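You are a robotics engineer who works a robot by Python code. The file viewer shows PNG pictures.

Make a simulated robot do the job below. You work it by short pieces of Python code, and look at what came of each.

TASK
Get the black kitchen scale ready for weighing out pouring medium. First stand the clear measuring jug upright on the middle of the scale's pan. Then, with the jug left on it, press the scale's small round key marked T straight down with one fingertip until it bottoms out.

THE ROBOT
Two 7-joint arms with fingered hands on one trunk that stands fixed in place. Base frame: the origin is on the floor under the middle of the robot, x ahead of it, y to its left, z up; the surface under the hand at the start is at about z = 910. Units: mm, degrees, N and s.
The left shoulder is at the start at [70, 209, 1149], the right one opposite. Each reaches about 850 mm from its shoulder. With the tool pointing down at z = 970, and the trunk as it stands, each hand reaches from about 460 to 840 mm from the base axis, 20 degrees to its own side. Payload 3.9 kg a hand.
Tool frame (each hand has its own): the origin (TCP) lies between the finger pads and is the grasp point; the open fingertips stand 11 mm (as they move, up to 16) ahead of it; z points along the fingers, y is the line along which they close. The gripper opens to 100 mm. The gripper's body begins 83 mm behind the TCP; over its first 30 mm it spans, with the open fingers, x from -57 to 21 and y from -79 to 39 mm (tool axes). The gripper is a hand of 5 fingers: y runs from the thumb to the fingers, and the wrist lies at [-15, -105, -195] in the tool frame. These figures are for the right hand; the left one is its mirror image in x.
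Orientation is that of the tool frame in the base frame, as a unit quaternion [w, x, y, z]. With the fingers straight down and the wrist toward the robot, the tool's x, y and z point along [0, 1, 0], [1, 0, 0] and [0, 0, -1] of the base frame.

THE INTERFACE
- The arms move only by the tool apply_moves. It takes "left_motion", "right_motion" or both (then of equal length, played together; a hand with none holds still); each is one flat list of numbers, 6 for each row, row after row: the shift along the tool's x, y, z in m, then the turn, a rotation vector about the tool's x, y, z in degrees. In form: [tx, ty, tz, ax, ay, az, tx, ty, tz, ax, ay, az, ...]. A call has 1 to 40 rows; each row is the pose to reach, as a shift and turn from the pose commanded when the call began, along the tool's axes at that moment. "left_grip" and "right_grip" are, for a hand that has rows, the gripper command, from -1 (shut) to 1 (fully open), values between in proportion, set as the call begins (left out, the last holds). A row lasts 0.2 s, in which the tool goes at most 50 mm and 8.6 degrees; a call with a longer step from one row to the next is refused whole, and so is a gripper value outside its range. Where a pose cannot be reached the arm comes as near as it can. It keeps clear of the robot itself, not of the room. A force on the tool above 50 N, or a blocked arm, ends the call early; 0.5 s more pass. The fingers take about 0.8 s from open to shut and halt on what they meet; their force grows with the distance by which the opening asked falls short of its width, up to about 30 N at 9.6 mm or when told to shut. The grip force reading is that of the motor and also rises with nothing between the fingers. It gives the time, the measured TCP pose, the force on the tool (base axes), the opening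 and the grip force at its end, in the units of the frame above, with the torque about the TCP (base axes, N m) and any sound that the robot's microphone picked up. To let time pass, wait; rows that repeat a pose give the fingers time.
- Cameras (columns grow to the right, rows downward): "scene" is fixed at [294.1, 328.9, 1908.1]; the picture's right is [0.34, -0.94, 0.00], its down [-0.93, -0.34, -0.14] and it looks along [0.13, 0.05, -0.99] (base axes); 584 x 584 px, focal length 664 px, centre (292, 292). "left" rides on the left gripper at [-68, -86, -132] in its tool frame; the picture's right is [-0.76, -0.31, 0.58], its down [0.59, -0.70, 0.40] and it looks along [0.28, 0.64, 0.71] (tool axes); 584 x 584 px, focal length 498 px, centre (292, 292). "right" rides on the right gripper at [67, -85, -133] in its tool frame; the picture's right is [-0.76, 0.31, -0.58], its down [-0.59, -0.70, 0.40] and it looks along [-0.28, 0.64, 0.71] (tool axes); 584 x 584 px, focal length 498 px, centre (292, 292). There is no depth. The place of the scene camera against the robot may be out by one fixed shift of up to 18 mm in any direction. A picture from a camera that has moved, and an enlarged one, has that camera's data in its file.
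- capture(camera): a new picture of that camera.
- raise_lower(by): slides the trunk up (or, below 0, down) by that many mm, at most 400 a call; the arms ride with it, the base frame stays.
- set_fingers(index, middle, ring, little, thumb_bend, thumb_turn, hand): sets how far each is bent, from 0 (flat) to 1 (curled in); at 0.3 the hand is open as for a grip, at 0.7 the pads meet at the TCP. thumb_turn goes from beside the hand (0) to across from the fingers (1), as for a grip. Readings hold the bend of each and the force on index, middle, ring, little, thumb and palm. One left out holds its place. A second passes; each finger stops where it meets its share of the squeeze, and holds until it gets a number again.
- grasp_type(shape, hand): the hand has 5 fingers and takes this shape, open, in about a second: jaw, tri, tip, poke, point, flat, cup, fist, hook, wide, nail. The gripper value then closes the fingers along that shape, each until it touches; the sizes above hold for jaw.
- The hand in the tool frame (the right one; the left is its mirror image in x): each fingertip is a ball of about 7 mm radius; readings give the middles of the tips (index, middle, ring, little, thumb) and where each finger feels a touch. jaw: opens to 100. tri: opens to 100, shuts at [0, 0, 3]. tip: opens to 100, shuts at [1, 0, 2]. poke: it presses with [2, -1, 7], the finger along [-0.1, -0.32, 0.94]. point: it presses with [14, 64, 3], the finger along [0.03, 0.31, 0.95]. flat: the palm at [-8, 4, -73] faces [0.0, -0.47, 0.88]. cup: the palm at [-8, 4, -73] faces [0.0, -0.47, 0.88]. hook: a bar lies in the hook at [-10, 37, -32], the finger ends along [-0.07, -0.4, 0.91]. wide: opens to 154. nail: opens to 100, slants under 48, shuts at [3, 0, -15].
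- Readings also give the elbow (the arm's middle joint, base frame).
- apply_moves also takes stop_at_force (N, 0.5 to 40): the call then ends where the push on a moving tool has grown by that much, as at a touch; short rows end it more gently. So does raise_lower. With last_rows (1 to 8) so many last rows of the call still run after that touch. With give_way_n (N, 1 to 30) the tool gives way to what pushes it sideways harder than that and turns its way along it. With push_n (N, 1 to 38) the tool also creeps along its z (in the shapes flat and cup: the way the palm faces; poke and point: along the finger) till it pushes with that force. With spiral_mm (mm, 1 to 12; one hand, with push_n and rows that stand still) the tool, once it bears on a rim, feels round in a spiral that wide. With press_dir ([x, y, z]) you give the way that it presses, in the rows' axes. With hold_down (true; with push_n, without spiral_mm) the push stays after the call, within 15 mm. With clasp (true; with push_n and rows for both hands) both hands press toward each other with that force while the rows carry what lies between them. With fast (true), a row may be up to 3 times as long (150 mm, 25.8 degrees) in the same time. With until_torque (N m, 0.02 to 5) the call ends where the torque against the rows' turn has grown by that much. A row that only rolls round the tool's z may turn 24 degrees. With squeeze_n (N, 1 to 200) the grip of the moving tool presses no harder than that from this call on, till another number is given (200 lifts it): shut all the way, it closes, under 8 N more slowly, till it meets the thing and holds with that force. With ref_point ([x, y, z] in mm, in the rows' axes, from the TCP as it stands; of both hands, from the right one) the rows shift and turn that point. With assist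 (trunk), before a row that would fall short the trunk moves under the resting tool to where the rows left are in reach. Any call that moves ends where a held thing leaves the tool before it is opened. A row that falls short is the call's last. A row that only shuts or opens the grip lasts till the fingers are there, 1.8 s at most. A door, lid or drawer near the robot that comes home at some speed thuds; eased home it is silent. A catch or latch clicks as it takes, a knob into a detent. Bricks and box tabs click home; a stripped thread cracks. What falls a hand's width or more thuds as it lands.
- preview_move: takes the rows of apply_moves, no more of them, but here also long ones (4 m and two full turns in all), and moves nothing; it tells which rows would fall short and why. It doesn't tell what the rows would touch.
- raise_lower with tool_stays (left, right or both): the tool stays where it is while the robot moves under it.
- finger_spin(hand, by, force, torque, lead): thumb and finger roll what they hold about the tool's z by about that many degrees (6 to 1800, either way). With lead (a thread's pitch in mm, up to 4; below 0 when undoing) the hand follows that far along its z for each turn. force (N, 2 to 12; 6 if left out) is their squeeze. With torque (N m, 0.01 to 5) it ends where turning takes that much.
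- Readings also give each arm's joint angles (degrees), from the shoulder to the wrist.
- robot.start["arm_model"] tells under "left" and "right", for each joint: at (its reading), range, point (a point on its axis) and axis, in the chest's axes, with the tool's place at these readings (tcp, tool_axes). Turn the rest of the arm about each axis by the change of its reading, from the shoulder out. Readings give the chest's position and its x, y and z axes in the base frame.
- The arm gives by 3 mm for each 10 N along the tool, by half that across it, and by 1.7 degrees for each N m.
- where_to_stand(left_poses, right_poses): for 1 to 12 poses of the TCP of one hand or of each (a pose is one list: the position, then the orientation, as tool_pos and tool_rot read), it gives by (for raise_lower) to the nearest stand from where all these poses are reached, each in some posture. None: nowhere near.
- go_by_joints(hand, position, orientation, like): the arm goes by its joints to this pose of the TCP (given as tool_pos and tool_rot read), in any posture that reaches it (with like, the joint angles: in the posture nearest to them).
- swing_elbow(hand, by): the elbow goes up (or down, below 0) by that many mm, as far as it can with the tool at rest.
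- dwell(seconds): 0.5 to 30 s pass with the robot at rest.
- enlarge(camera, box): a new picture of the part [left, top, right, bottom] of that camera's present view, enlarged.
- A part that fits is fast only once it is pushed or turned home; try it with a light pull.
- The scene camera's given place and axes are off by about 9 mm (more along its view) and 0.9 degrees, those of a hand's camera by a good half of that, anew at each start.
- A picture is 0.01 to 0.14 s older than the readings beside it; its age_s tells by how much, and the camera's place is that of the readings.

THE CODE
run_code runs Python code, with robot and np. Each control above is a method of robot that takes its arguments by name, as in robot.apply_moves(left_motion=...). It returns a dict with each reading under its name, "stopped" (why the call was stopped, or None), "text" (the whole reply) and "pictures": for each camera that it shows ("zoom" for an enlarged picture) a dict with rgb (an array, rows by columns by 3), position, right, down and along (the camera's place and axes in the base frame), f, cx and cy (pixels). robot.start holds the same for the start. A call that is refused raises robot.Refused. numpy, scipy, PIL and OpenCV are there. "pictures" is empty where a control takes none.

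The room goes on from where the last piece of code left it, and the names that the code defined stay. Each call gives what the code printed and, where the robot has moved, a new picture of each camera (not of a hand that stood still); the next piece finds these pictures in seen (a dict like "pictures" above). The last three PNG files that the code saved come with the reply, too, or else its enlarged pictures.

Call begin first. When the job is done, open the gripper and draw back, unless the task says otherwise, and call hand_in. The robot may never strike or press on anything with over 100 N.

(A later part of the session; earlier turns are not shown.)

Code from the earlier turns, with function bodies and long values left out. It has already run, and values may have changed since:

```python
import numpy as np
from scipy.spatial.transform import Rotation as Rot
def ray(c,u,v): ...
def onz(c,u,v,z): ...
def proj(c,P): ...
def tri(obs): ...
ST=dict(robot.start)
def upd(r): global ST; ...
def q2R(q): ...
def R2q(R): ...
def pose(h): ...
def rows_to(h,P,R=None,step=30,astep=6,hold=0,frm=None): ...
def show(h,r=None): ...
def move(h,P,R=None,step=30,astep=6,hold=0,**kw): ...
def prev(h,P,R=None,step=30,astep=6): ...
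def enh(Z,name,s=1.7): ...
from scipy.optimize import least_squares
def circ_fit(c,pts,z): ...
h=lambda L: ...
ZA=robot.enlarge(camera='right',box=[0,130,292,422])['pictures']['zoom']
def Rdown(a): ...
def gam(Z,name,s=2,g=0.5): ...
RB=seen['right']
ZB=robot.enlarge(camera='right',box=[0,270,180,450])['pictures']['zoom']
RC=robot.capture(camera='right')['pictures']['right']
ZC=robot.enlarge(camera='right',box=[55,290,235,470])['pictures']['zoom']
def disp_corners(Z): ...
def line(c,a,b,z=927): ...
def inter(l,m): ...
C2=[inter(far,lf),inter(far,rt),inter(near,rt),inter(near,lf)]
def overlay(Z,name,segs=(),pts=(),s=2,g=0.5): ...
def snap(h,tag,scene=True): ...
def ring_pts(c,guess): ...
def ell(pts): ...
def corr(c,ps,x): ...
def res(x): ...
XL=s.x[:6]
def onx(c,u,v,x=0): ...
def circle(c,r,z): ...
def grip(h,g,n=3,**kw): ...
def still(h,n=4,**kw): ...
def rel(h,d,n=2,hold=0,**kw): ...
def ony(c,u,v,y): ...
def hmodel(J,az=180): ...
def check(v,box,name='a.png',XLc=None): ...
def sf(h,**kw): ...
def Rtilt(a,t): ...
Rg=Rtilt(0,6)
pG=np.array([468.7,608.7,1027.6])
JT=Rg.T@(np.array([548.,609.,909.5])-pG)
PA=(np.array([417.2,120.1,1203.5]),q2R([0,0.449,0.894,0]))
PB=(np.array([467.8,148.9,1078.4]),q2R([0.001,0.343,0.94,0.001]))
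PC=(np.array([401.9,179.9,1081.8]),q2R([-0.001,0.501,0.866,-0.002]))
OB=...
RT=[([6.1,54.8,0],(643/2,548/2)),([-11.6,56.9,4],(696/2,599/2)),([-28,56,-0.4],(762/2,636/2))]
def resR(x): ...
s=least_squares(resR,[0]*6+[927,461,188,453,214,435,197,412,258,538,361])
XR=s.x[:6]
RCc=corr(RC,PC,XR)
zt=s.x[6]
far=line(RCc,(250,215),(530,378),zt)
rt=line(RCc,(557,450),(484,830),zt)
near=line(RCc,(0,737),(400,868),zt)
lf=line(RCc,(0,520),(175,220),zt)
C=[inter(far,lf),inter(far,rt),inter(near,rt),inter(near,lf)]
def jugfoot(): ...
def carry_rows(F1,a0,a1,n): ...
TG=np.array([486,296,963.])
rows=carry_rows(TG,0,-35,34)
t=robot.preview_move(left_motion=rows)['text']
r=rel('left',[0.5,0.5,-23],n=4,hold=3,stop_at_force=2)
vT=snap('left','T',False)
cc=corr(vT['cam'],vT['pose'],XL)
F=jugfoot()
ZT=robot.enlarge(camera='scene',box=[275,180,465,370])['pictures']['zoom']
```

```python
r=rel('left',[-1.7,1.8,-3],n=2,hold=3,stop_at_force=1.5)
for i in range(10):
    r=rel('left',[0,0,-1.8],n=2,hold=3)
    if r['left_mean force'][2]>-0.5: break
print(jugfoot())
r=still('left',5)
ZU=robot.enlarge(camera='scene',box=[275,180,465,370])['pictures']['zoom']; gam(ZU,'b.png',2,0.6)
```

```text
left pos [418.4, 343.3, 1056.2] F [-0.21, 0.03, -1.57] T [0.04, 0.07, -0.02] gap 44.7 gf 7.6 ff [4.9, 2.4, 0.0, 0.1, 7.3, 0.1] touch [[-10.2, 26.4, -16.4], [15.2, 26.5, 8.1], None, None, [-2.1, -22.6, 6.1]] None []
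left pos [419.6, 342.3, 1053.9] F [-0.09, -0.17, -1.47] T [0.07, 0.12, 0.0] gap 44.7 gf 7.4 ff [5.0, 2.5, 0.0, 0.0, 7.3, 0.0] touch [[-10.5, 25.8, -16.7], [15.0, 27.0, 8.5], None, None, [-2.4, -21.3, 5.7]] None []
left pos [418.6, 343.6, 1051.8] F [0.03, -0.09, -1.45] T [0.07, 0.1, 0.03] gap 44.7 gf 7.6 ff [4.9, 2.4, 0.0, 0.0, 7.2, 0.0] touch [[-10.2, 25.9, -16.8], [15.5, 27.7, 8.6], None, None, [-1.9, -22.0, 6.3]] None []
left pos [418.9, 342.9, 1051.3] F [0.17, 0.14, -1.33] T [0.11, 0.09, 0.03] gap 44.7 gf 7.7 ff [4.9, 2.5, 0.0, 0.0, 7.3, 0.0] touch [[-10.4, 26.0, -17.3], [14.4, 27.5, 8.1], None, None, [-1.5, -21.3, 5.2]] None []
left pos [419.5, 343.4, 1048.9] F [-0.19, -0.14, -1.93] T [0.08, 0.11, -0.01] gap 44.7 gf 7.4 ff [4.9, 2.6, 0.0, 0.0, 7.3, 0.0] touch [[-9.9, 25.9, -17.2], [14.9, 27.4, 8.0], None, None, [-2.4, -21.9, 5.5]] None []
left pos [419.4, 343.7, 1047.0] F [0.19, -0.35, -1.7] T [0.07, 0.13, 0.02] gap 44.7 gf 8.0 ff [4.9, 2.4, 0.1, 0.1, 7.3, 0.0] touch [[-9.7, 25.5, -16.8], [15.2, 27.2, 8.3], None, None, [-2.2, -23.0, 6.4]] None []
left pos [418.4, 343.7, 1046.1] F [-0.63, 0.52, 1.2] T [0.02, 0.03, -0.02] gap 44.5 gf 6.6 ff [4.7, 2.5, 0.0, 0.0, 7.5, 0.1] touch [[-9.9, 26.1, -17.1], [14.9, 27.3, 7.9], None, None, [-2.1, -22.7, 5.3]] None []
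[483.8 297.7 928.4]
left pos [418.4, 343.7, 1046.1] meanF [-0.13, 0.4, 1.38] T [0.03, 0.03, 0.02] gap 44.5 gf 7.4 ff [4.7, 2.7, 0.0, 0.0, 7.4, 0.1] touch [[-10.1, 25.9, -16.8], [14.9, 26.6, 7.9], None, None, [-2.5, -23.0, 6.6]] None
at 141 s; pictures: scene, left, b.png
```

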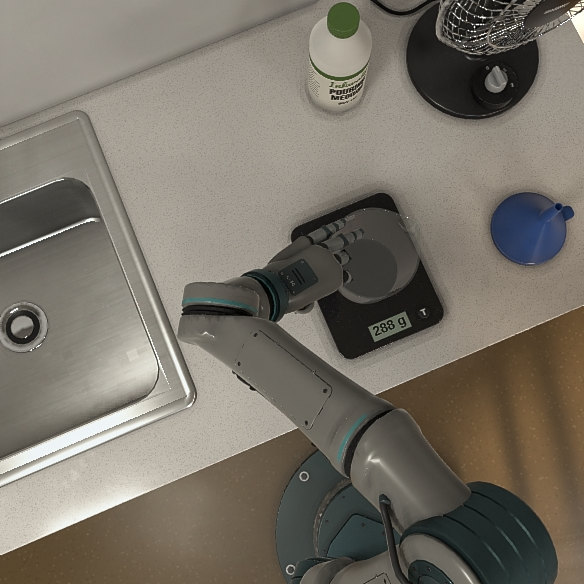

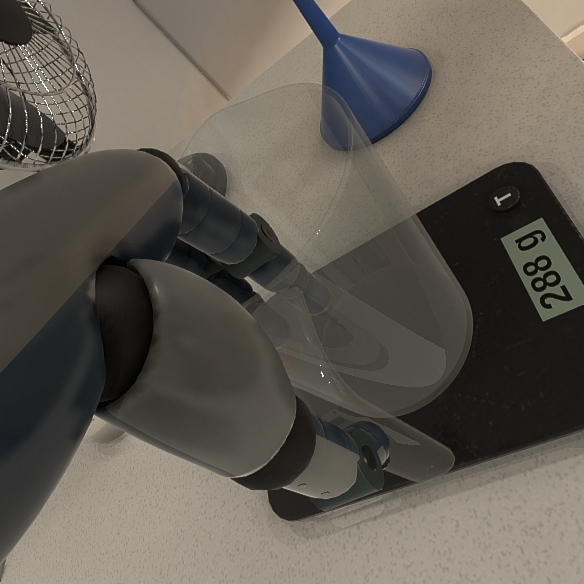

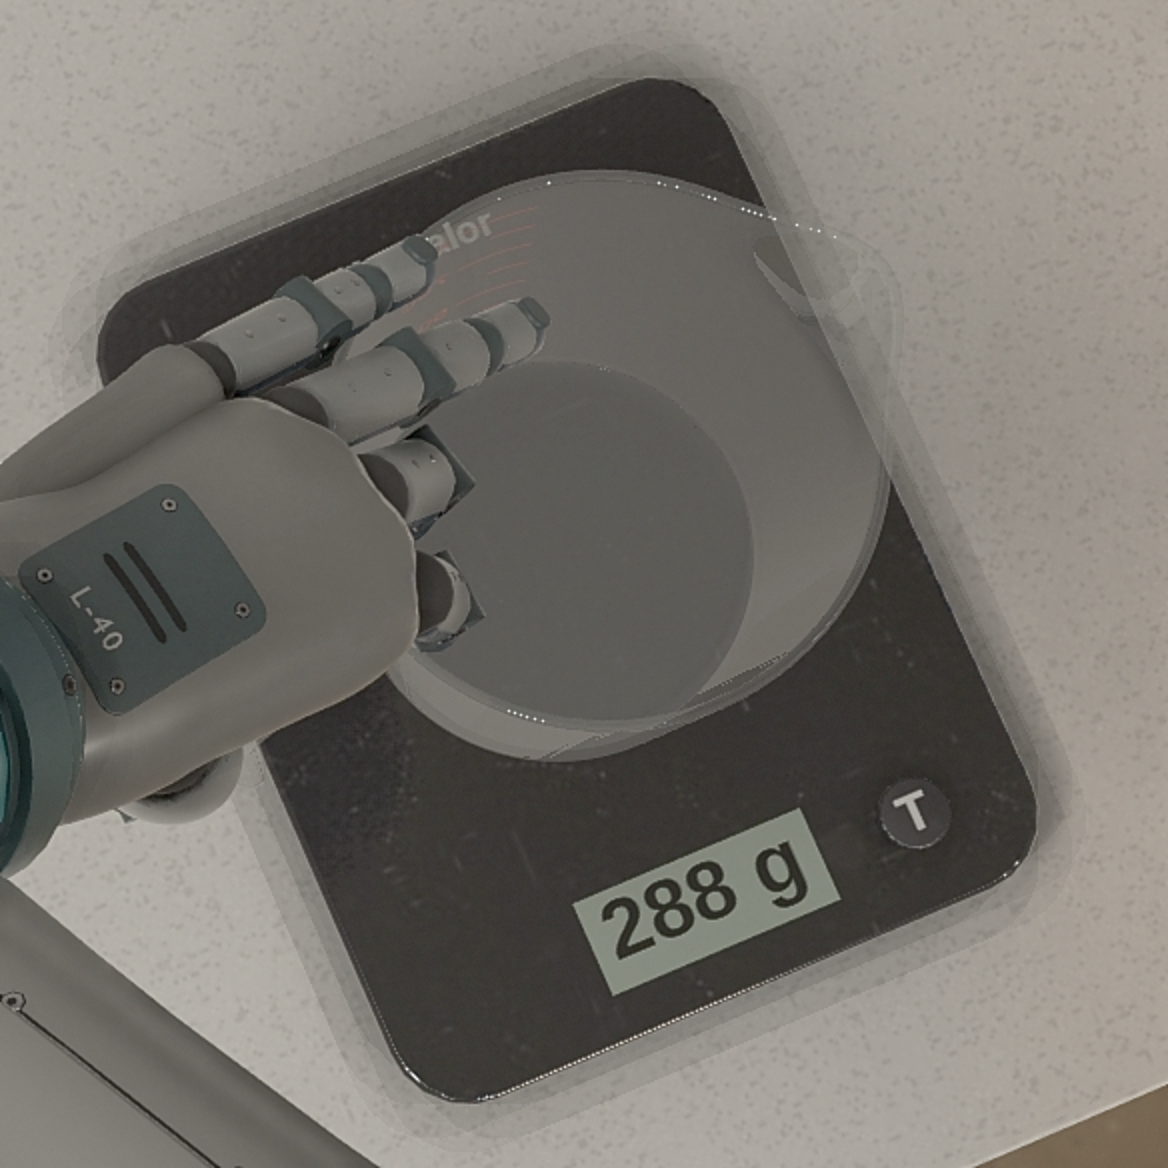

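```python
r=sf('left',index=0.42,middle=0.42,thumb_bend=0.33)
r=still('left',4); print(r['left_fingertips'],r['left_bend'])
ZU=robot.enlarge(camera='scene',box=[275,180,465,370])['pictures']['zoom']; gam(ZU,'b.png',2,0.6)
```

```text
tips [[-10.1, 29.3, 5.1], [13.4, 39.0, 7.2], [30.4, 80.5, -12.9], [50.4, 67.9, -32.0], [-0.4, -30.8, 5.9]] bend [0.5, 0.43, 0.12, 0.08, 0.33, 0.99] gap 46.5 ff [0.9, 0.0, 0.0, 0.0, 0.5, 0.1] touch [[-10.8, 24.8, -10.7], None, None, None, [-0.7, -24.4, 6.0]] F [1.3, 0.2, 1.0] None
left pos [419.3, 343.4, 1045.8] meanF [0.08, 0.21, 0.56] T [0.04, 0.01, 0.01] gap 48.2 gf 1.1 ff [1.4, 0.1, 0.1, 0.1, 1.4, 0.1] touch [[-11.1, 27.0, -21.7], None, None, None, [-2.0, -22.2, 6.5]] None
[[-8.5, 33.2, 5.1], [13.4, 39.0, 7.2], [30.4, 80.5, -12.9], [50.4, 67.9, -32.0], [-4.2, -28.2, 7.2]] [0.47, 0.43, 0.12, 0.08, 0.32, 0.98]
at 143 s; pictures: scene, left, b.png
```

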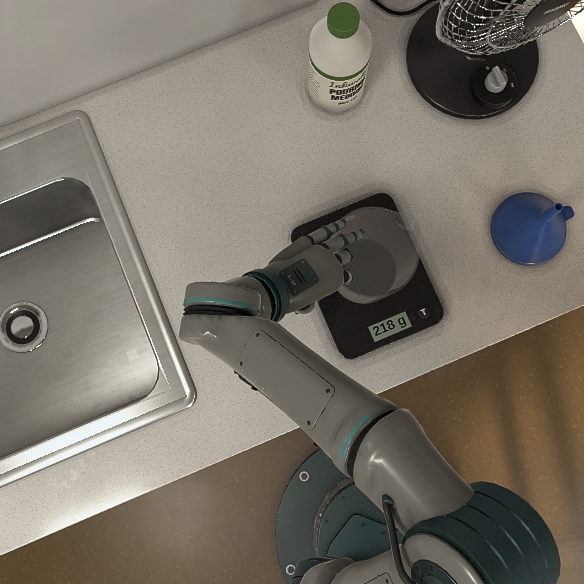

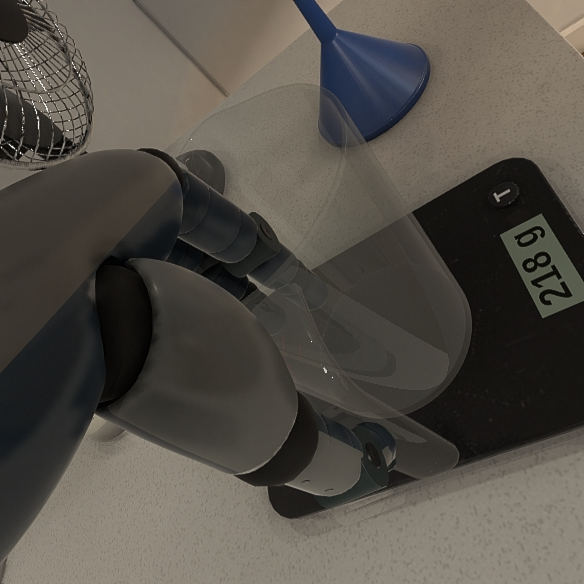

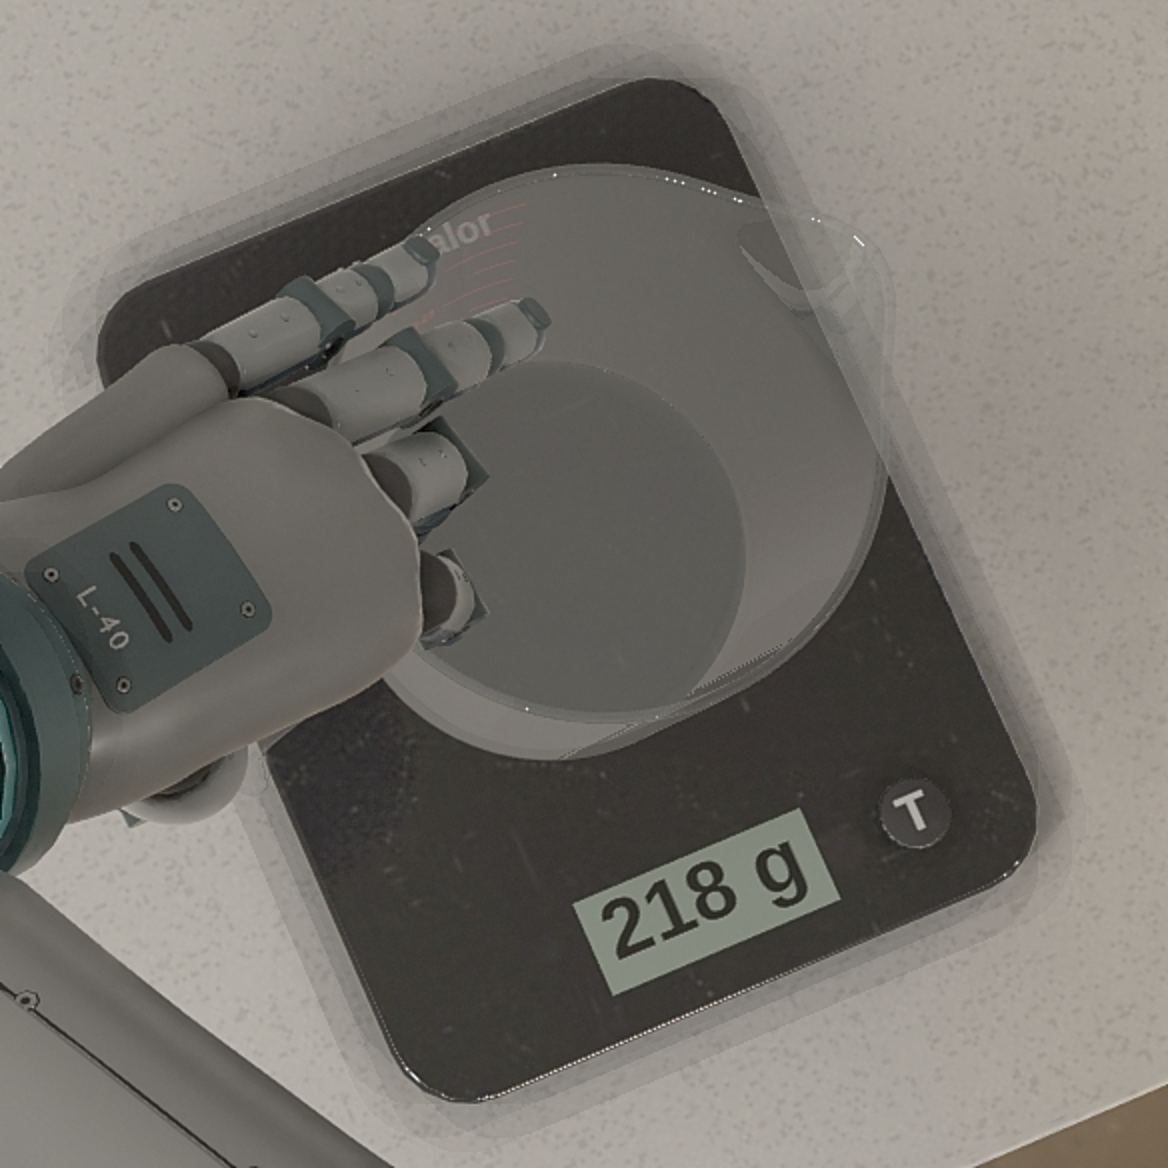

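```python
r=sf('left',index=0.3,middle=0.3,thumb_bend=0.2)
r=still('left',5); print(r['left_fingertips'],r['left_bend'])
ZU=robot.enlarge(camera='scene',box=[275,180,465,370])['pictures']['zoom']; gam(ZU,'b.png',2,0.6)
```

```text
tips [[-5.5, 55.9, -0.1], [11.4, 56.9, 3.8], [30.4, 80.5, -12.9], [50.4, 67.9, -32.0], [0.2, -60.3, 2.1]] bend [0.3, 0.31, 0.12, 0.08, 0.09, 0.99] gap 100.8 ff [0.0, 0.0, 0.0, 0.0, 0.0, 0.0] touch None F [0.3, -0.7, 1.1] None
left pos [419.3, 343.3, 1045.6] meanF [-0.16, -0.06, 0.11] T [0.01, 0.03, 0.01] gap 101.9 gf 0.0 ff [0.0, 0.0, 0.1, 0.0, 0.1, 0.0] touch None None
[[-5.5, 55.9, -0.1], [11.2, 57.5, 3.6], [30.4, 80.5, -12.9], [50.4, 67.9, -32.0], [0.1, -60.9, 2.1]] [0.3, 0.3, 0.12, 0.08, 0.05, 1.0]
at 145 s; pictures: scene, left, b.png
```

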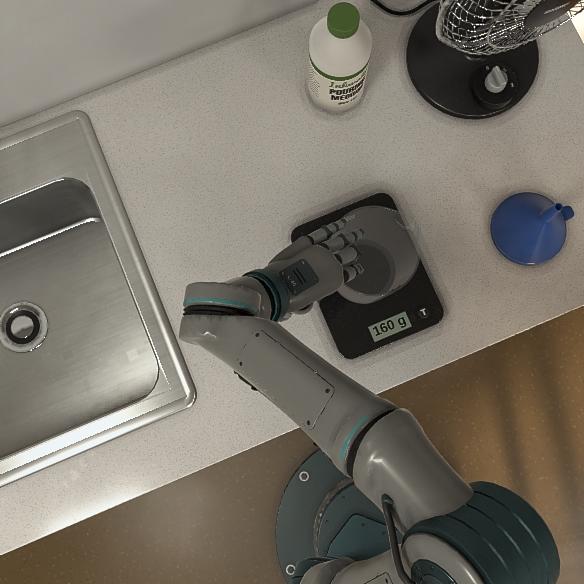

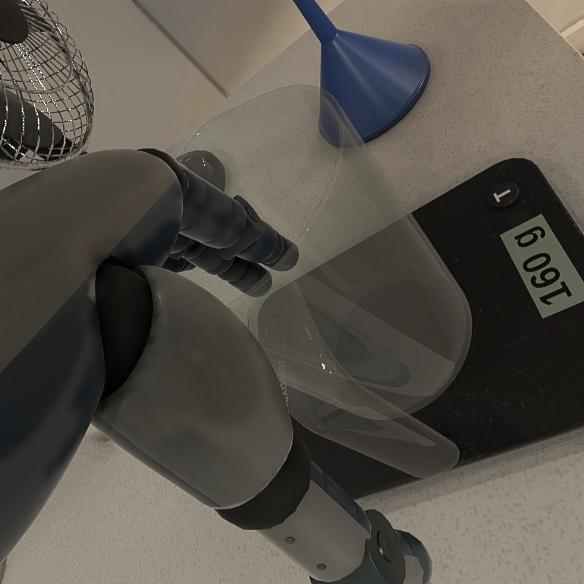

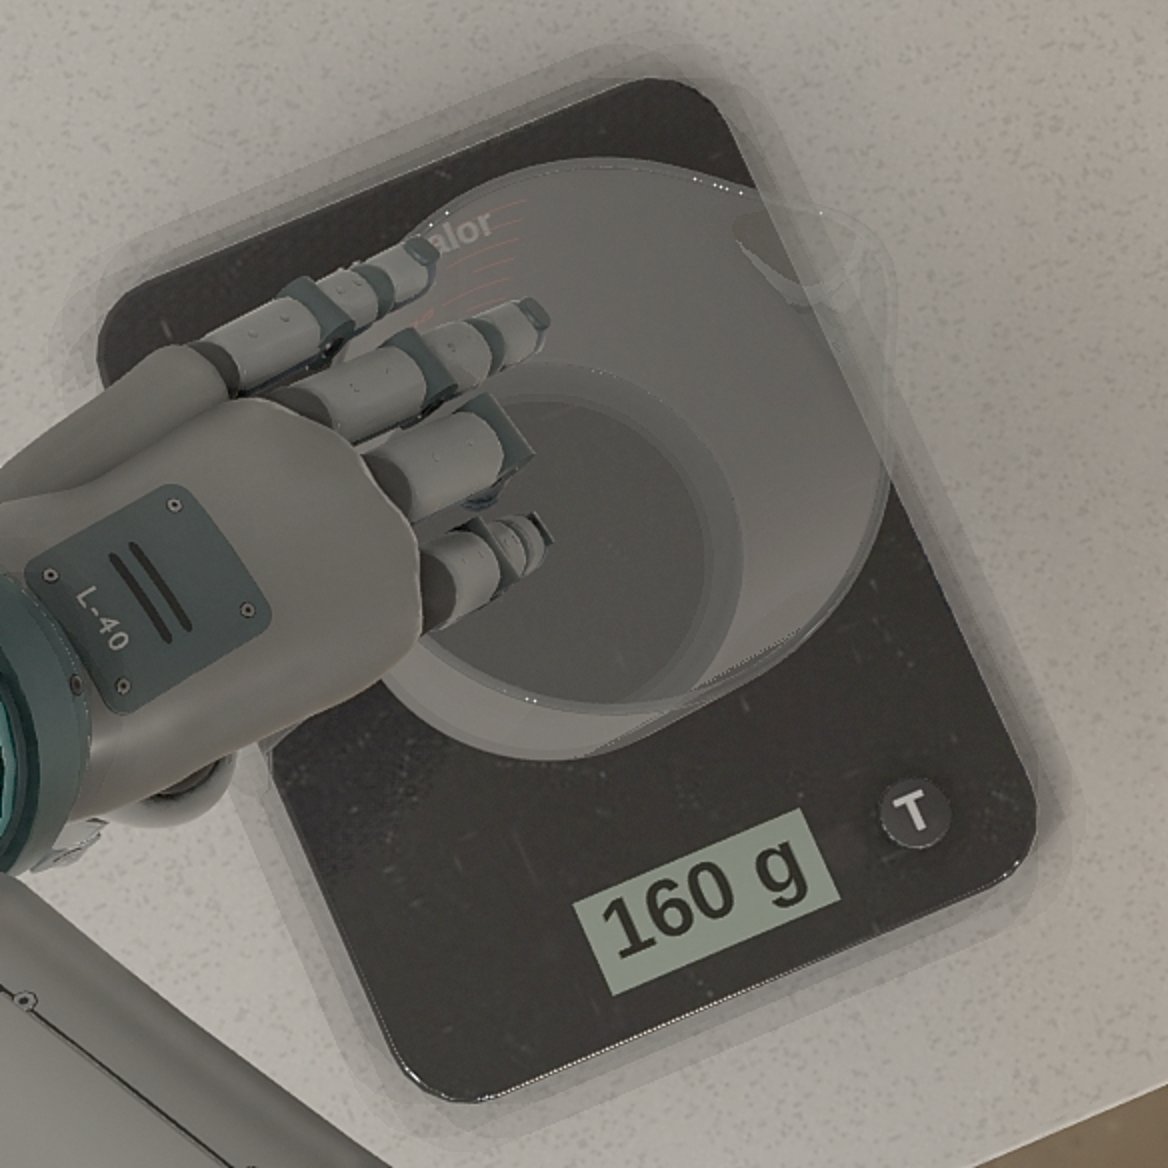

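```python
r=rel('left',[0,0,85],n=10,hold=1,stop_at_force=2)
if not r['stopped']:
    prev('left',[390,470,1140],Rdown(-35))
    r=move('left',[390,470,1140],Rdown(-35),hold=2)
    r=upd(robot.grasp_type(shape='jaw',hand='left'))
ZV=robot.enlarge(camera='scene',box=[275,180,465,370])['pictures']['zoom']; gam(ZV,'b.png',2,0.6)
```

```text
left pos [418.6, 344.8, 1131.1] F [0.2, 0.0, 0.0] T [0.02, -0.03, 0.0] gap 101.9 gf 0.1 ff [0.1, 0.1, 0.0, 0.0, 0.1, 0.0] touch None None []
every row is in reach
left fingertips at the last pose, as now bent (base frame): [[432.0, 432.0, 1139.0], [443.0, 445.0, 1135.0], [473.0, 447.0, 1152.0], [475.0, 471.0, 1171.0], [341.0, 504.0, 1136.0]]
left t 151.0 pos [390.7, 469.7, 1139.1] rot [0.002, 0.887, 0.462, 0.002] F [-0.2, 0.2, 0.5] T [0.02, -0.01, 0.02] gap 101.9 gf 0.1 ff [0.0, 0.0, 0.1, 0.1, 0.0, 0.0] stopped None
   joints [150.0, -3.0, -71.5, 99.2, -151.5, 111.1, 27.6] elbow [221.9, 222.4, 1392.2] chest [-1.2, 0.3, 1147.4]
at 152 s; pictures: scene, left, b.png
```

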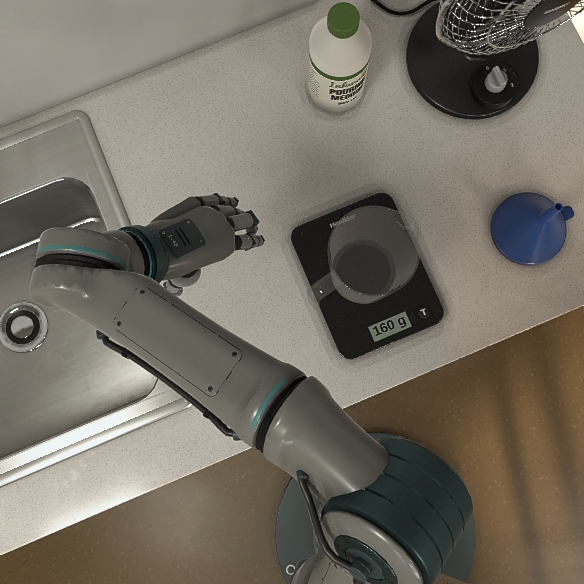

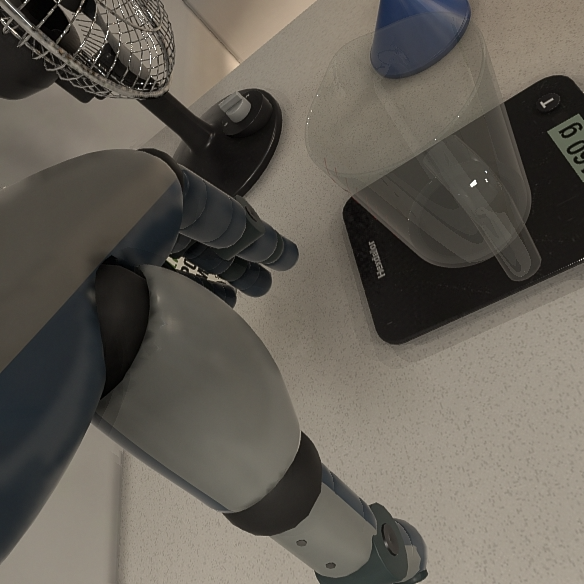

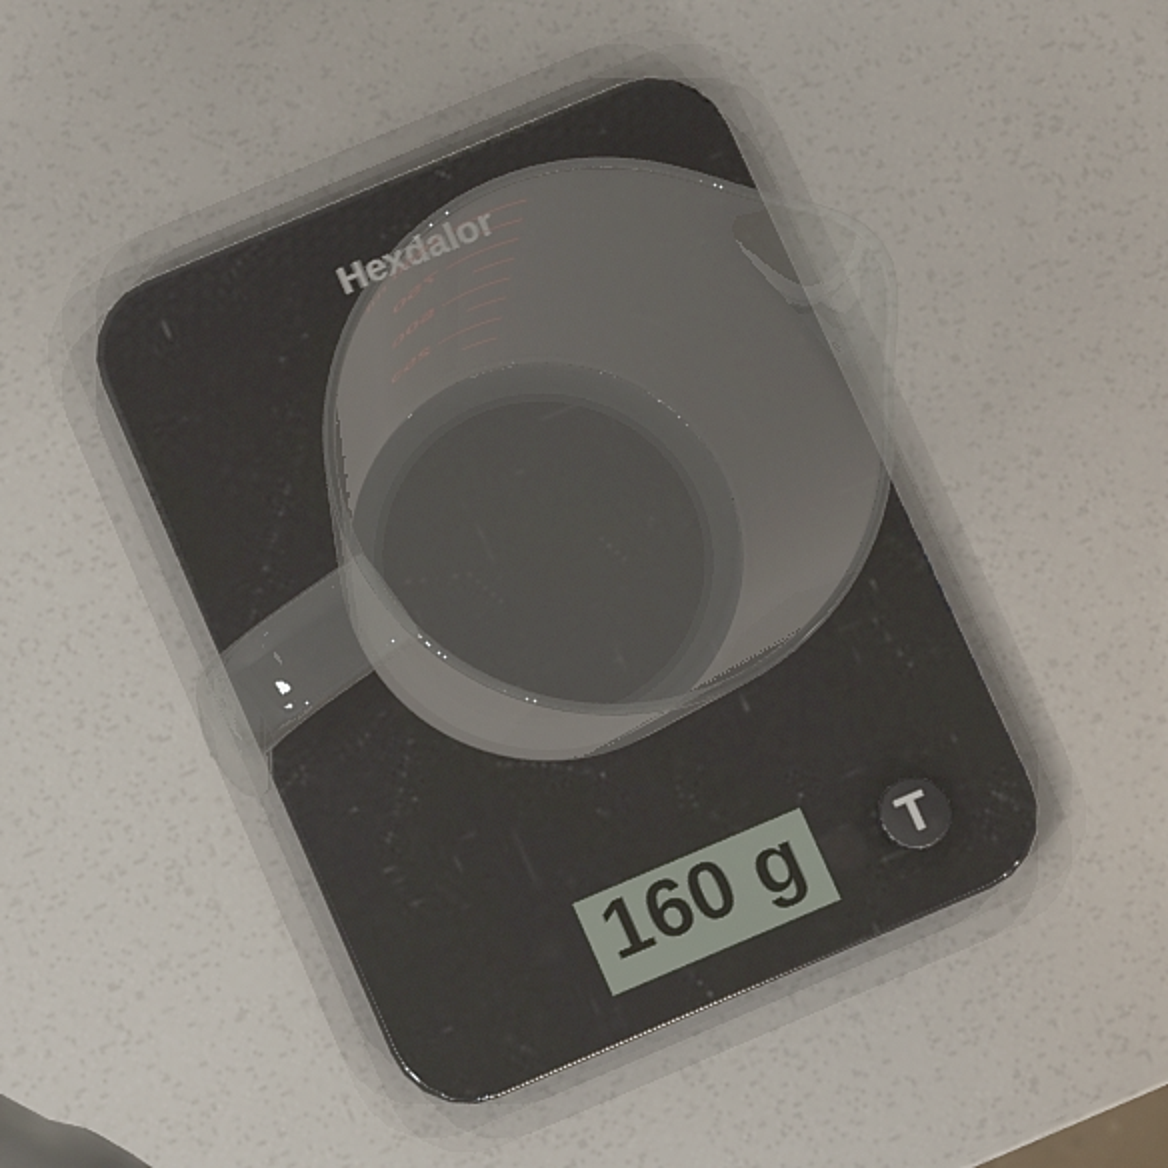

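```python
ringV=h([(546,397),(709,558),(383,558),(660,443),(432,443),(661,672)])
print(circ_fit(ZV,ringV,927),np.mean(C2,0))
r=upd(robot.grasp_type(shape='point',hand='right')); r=still('right',4); print(r['right_fingertips'],r['right_bend'])
c=robot.capture(camera='right')['pictures']['right']; gam(c,'a.png',1,0.7)
r=upd(robot.grasp_type(shape='poke',hand='right')); r=still('right',4); print(r['right_fingertips'],r['right_bend'])
```

```text
(array([495.1, 286.8,  39.7]), np.float64(0.2545232484912532)) [491. 281.]
right pos [420.6, -38.5, 1169.8] meanF [0.13, 0.01, -0.07] T [-0.01, 0.02, 0.02] gap 93.1 gf 0.0 ff [0.0, 0.1, 0.0, 0.1, 0.1, 0.0] touch None None
[[13.7, 62.1, -4.2], [-9.9, -19.1, -45.2], [-22.9, -21.9, -51.4], [-33.5, -19.8, -53.7], [18.4, 30.1, -24.9]] [0.26, 1.0, 1.0, 1.0, 1.0, 0.86]
right pos [420.6, -38.5, 1169.9] meanF [0.02, -0.02, 0.04] T [0.01, 0.0, -0.03] gap 0.0 gf 0.0 ff [0.0, 0.1, 0.0, 0.1, 0.1, 0.0] touch None None
[[3.1, 1.6, -0.8], [-9.2, -11.3, -30.7], [-24.4, -17.4, -40.6], [-35.8, -16.2, -47.6], [6.9, -3.1, -39.9]] [0.72, 0.9, 0.94, 0.95, 1.0, 1.0]
at 157 s; pictures: scene, right, a.png
```

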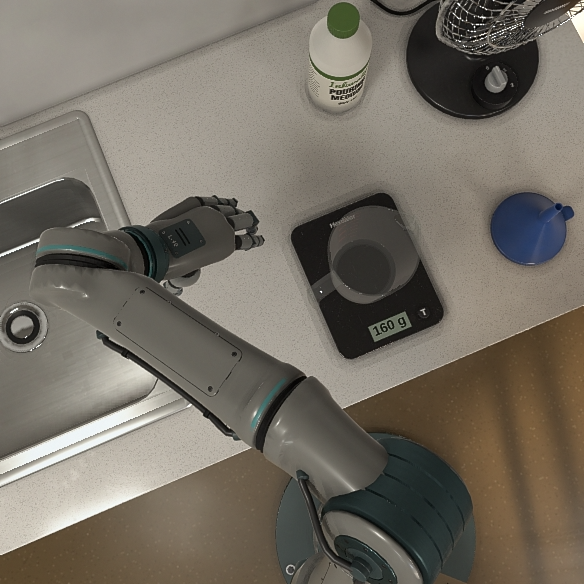

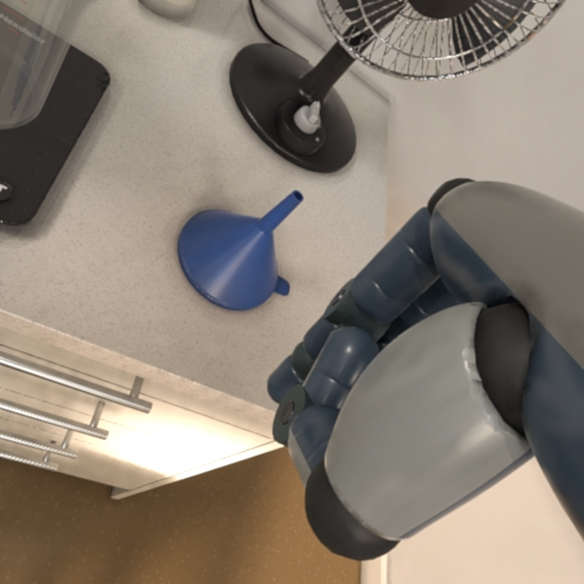

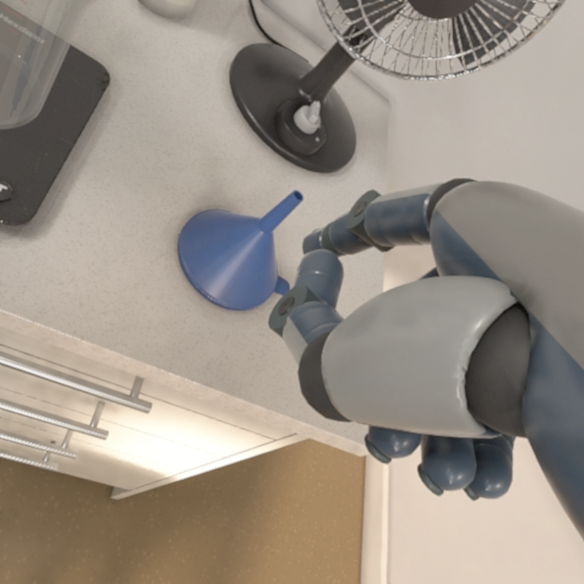

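```python
r=upd(robot.grasp_type(shape='point',hand='right')); r=still('right',4); TIP=np.array(r['right_fingertips'][0]); print(r['right_fingertips'])
fd=np.array([0.03,0.31,0.95]); fd/=np.linalg.norm(fd)
ax=np.cross(fd,[0,0,1]); Rf=Rot.from_rotvec(ax/np.linalg.norm(ax)*np.arccos(fd[2])).as_matrix()
Rp=Rdown(40)@Rf; print(Rp@fd)
KEY=np.array([457.5,192,931.5])
def tcp_for(tipc): return np.array(tipc)-Rp@TIP
P1=tcp_for(KEY+[-30,-50,150]); P2=tcp_for(KEY+[0,0,7+25]); print(P1,P2)
prev('right',P1,Rp); prev('right',P2,Rp); prev('left',[390,450,1100],Rdown(-55))
```

```text
right pos [420.6, -38.5, 1169.8] meanF [0.21, -0.16, 0.06] T [0.01, -0.01, -0.02] gap 0.0 gf 0.0 ff [0.1, 0.0, 0.1, 0.0, 0.0, 0.0] touch None None
[[13.7, 61.6, -3.2], [-10.3, -18.7, -45.0], [-22.6, -22.2, -51.1], [-34.3, -19.6, -53.2], [18.3, 29.5, -23.7]]
[ 0.  0. -1.]
[ 390.6   93.4 1098. ] [420.6 143.4 980. ]
every row is in reach
right fingertips at the last pose, as now bent (base frame): [[428.0, 142.0, 1082.0], [393.0, 84.0, 1147.0], [401.0, 74.0, 1154.0], [410.0, 67.0, 1156.0], [406.0, 130.0, 1111.0]]
every row is in reach
right fingertips at the last pose, as now bent (base frame): [[458.0, 192.0, 964.0], [423.0, 134.0, 1029.0], [431.0, 124.0, 1036.0], [440.0, 117.0, 1038.0], [436.0, 180.0, 993.0]]
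every row is in reach
left fingertips at the last pose, as now bent (base frame): [[416.0, 401.0, 1099.0], [431.0, 409.0, 1095.0], [445.0, 417.0, 1099.0], [457.0, 430.0, 1120.0], [357.0, 497.0, 1096.0]]
at 160 s; pictures: scene
```

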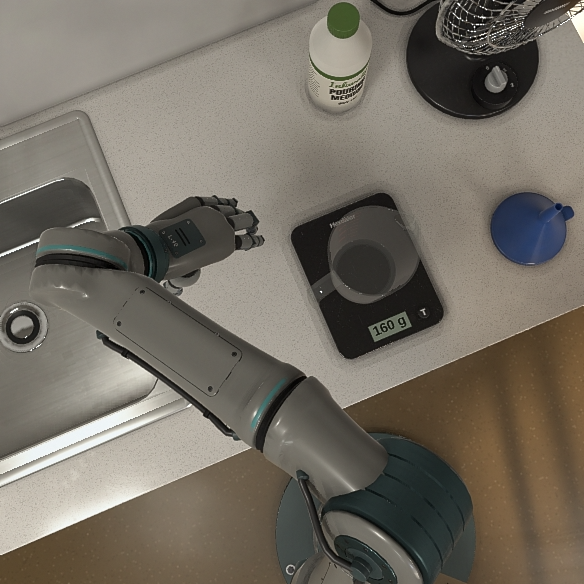

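```python
r=move('left',[370,480,1115],Rdown(-55),hold=2)
r=move('right',P1,Rp,step=25,hold=1)
r=move('right',tcp_for(KEY+[0,0,7+70]),Rp,step=15,hold=1)
r=move('right',P2,Rp,step=8,hold=3,stop_at_force=2)
def looks(tag):
    out={}
    for hh,X,name in (('right',XR,'a.png'),('left',XL,'b.png')):
        v=snap(hh,tag,False); cc=corr(v['cam'],v['pose'],X); p,R=pose('right'); tc=p+R@np.array(ST['right_fingertips'][0])
        uv=(proj(cc,KEY)+proj(cc,tc))/2; w=70 if hh=='right' else 50
        b=[int(np.clip(uv[0]-w,0,584-2*w)),int(np.clip(uv[1]-w,0,584-2*w))]
        Z=robot.enlarge(camera=hh,box=[b[0],b[1],b[0]+2*w,b[1]+2*w])['pictures']['zoom']; Zc=corr(Z,v['pose'],X); out[hh]=Zc
        overlay(Zc,name,[(circle(KEY,9,KEY[2]),'cyan'),([tc,np.array([tc[0],tc[1],KEY[2]])],'yellow')],[(tc,'red','tip')],g=0.55)
    print('tip centre',tc); return out
W1=looks('W1')
```

```text
left t 161.5 pos [369.5, 479.0, 1113.6] rot [-0.002, 0.954, 0.301, 0.0] F [0.8, -0.6, 0.0] T [0.0, -0.01, -0.02] gap 99.1 gf 0.0 ff [0.1, 0.0, 0.0, 0.0, 0.0, 0.0] stopped None
   joints [142.7, 2.3, -73.8, 93.8, -163.9, 128.0, -1.9] elbow [251.0, 251.3, 1368.8] chest [0.4, -0.5, 1146.6]
right t 163.6 pos [388.1, 93.1, 1098.3] rot [-0.05, 0.417, 0.895, -0.147] F [0.2, 0.7, -0.6] T [0.03, -0.03, 0.01] gap 0.0 gf 0.1 ff [0.0, 0.1, 0.0, 0.0, 0.1, 0.0] stopped None
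   joints [113.9, 18.3, 95.6, 104.0, 68.0, 102.7, -164.5] elbow [326.5, -269.3, 1266.9] chest [0.4, -0.8, 1148.1]
right t 165.3 pos [422.5, 144.3, 1026.1] rot [-0.054, 0.417, 0.895, -0.151] F [-1.2, -0.4, 0.4] T [0.04, 0.0, -0.01] gap 0.0 gf 0.1 ff [0.0, 0.0, 0.0, 0.0, 0.0, 0.0] stopped None
   joints [106.7, 8.4, 89.6, 94.5, 63.6, 94.5, -161.5] elbow [345.8, -222.7, 1229.5] chest [0.1, 0.8, 1149.1]
right t 167.9 pos [419.4, 143.9, 979.9] rot [-0.054, 0.417, 0.895, -0.15] F [-0.1, -0.6, 0.2] T [-0.01, 0.0, -0.03] gap 0.0 gf 0.1 ff [0.0, 0.0, 0.0, 0.0, 0.0, 0.0] stopped None
   joints [102.7, 8.9, 86.4, 97.2, 60.5, 90.1, -157.2] elbow [352.2, -226.0, 1211.1] chest [-0.1, 0.5, 1149.1]
tip centre [456.2 192.5 963.2]
at 168 s; pictures: scene, right, left, a.png, b.png
```

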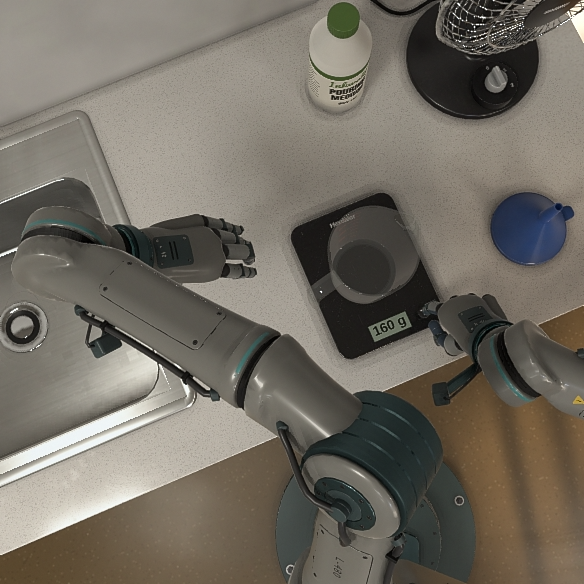

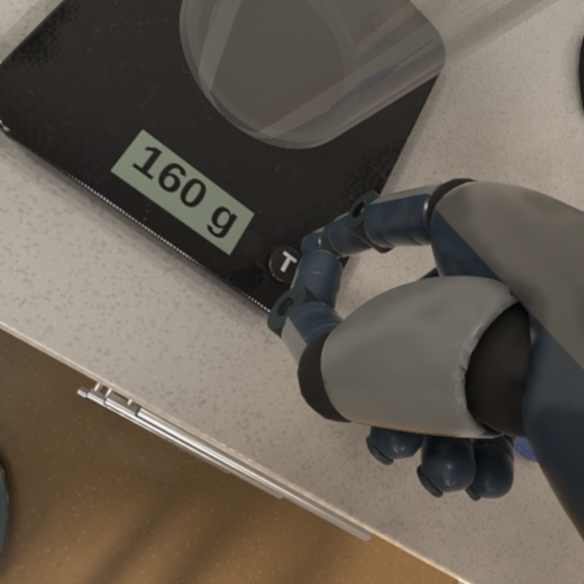

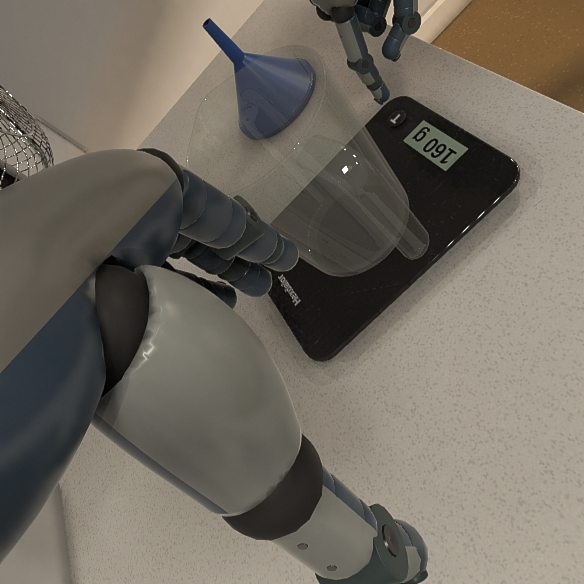

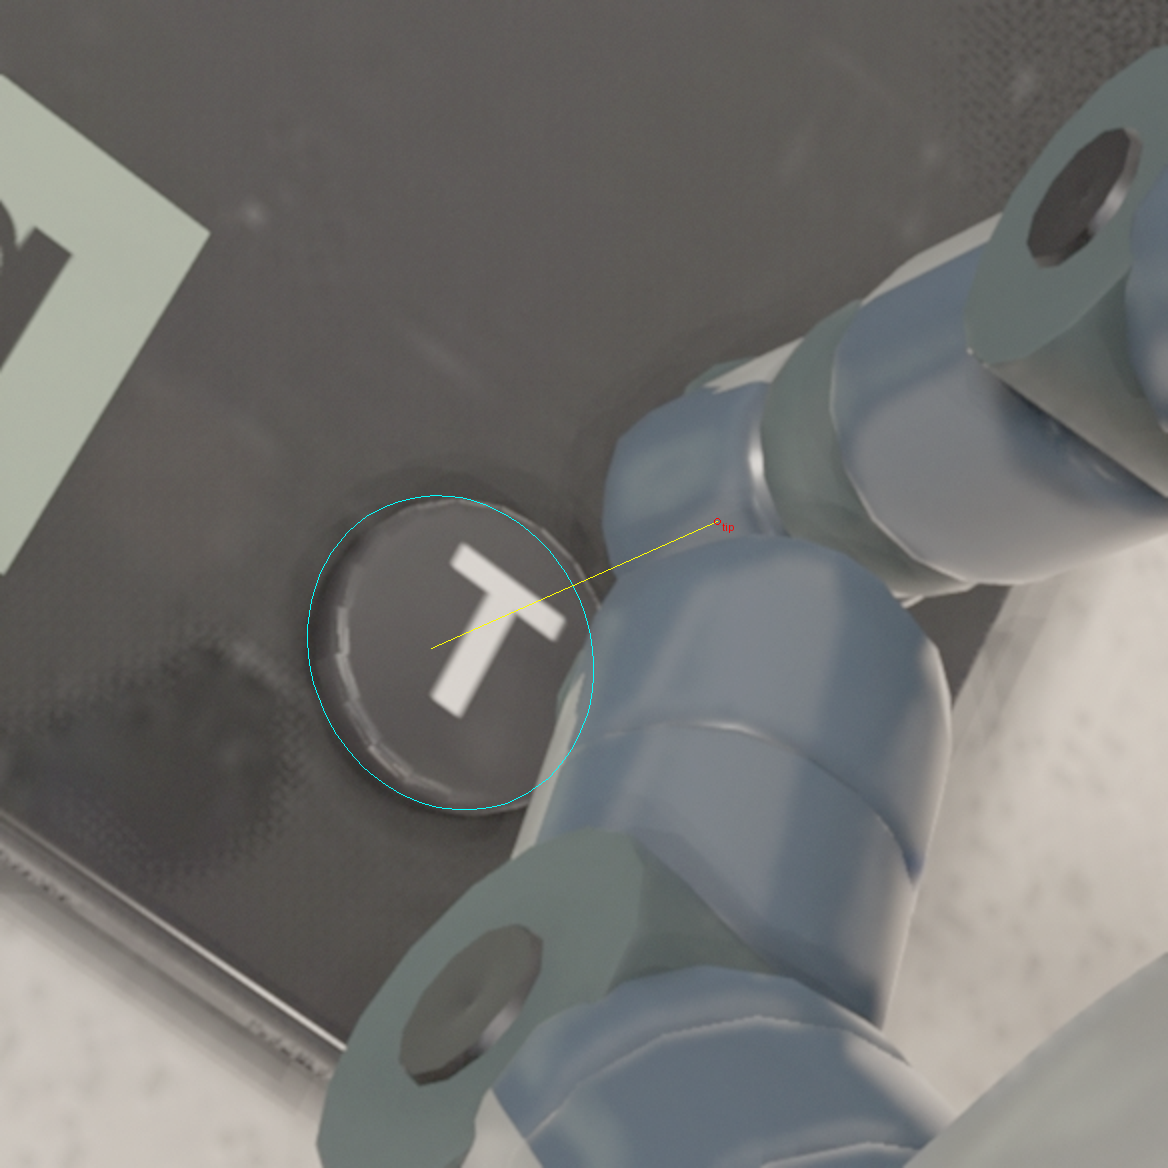

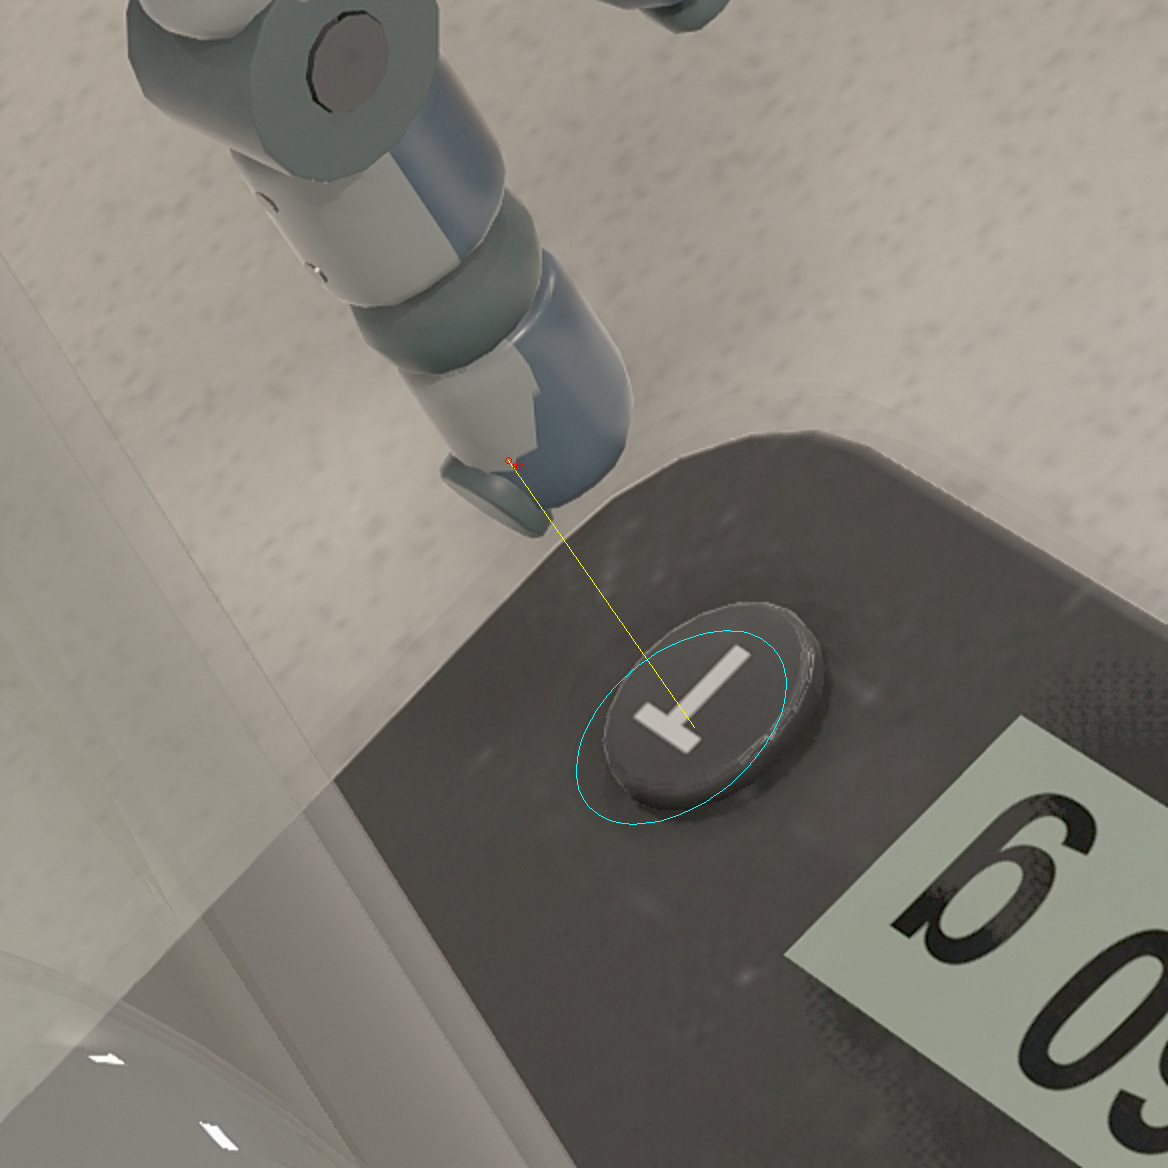

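```python
K3,e=tri([(W1['right'],474/2,650/2),(W1['left'],710/2,697/2)]); T3,e2=tri([(W1['right'],718/2,505/2),(W1['left'],540/2,425/2)]); print(K3,e,T3,e2,K3-T3)
d=K3-T3
r=rel('right',[d[0],d[1],d[2]+7+6],n=5,hold=3,stop_at_force=1.5)
W2=looks('W2')
```

```text
[455.6 191.5 933.8] [np.float64(1.6342331929696745), np.float64(1.6342331929697635)] [453.2 192.8 966.2] [np.float64(1.0963503985604859), np.float64(1.0963503985605374)] [  2.4  -1.3 -32.4]
right pos [422.7, 142.1, 960.0] F [-0.34, -0.28, -0.28] T [0.05, 0.02, 0.02] gap 0.0 gf 0.1 ff [0.0, 0.0, 0.0, 0.0, 0.0, 0.1] touch None None []
tip centre [459.5 190.7 943.3]
at 170 s; pictures: scene, right, a.png, b.png
```

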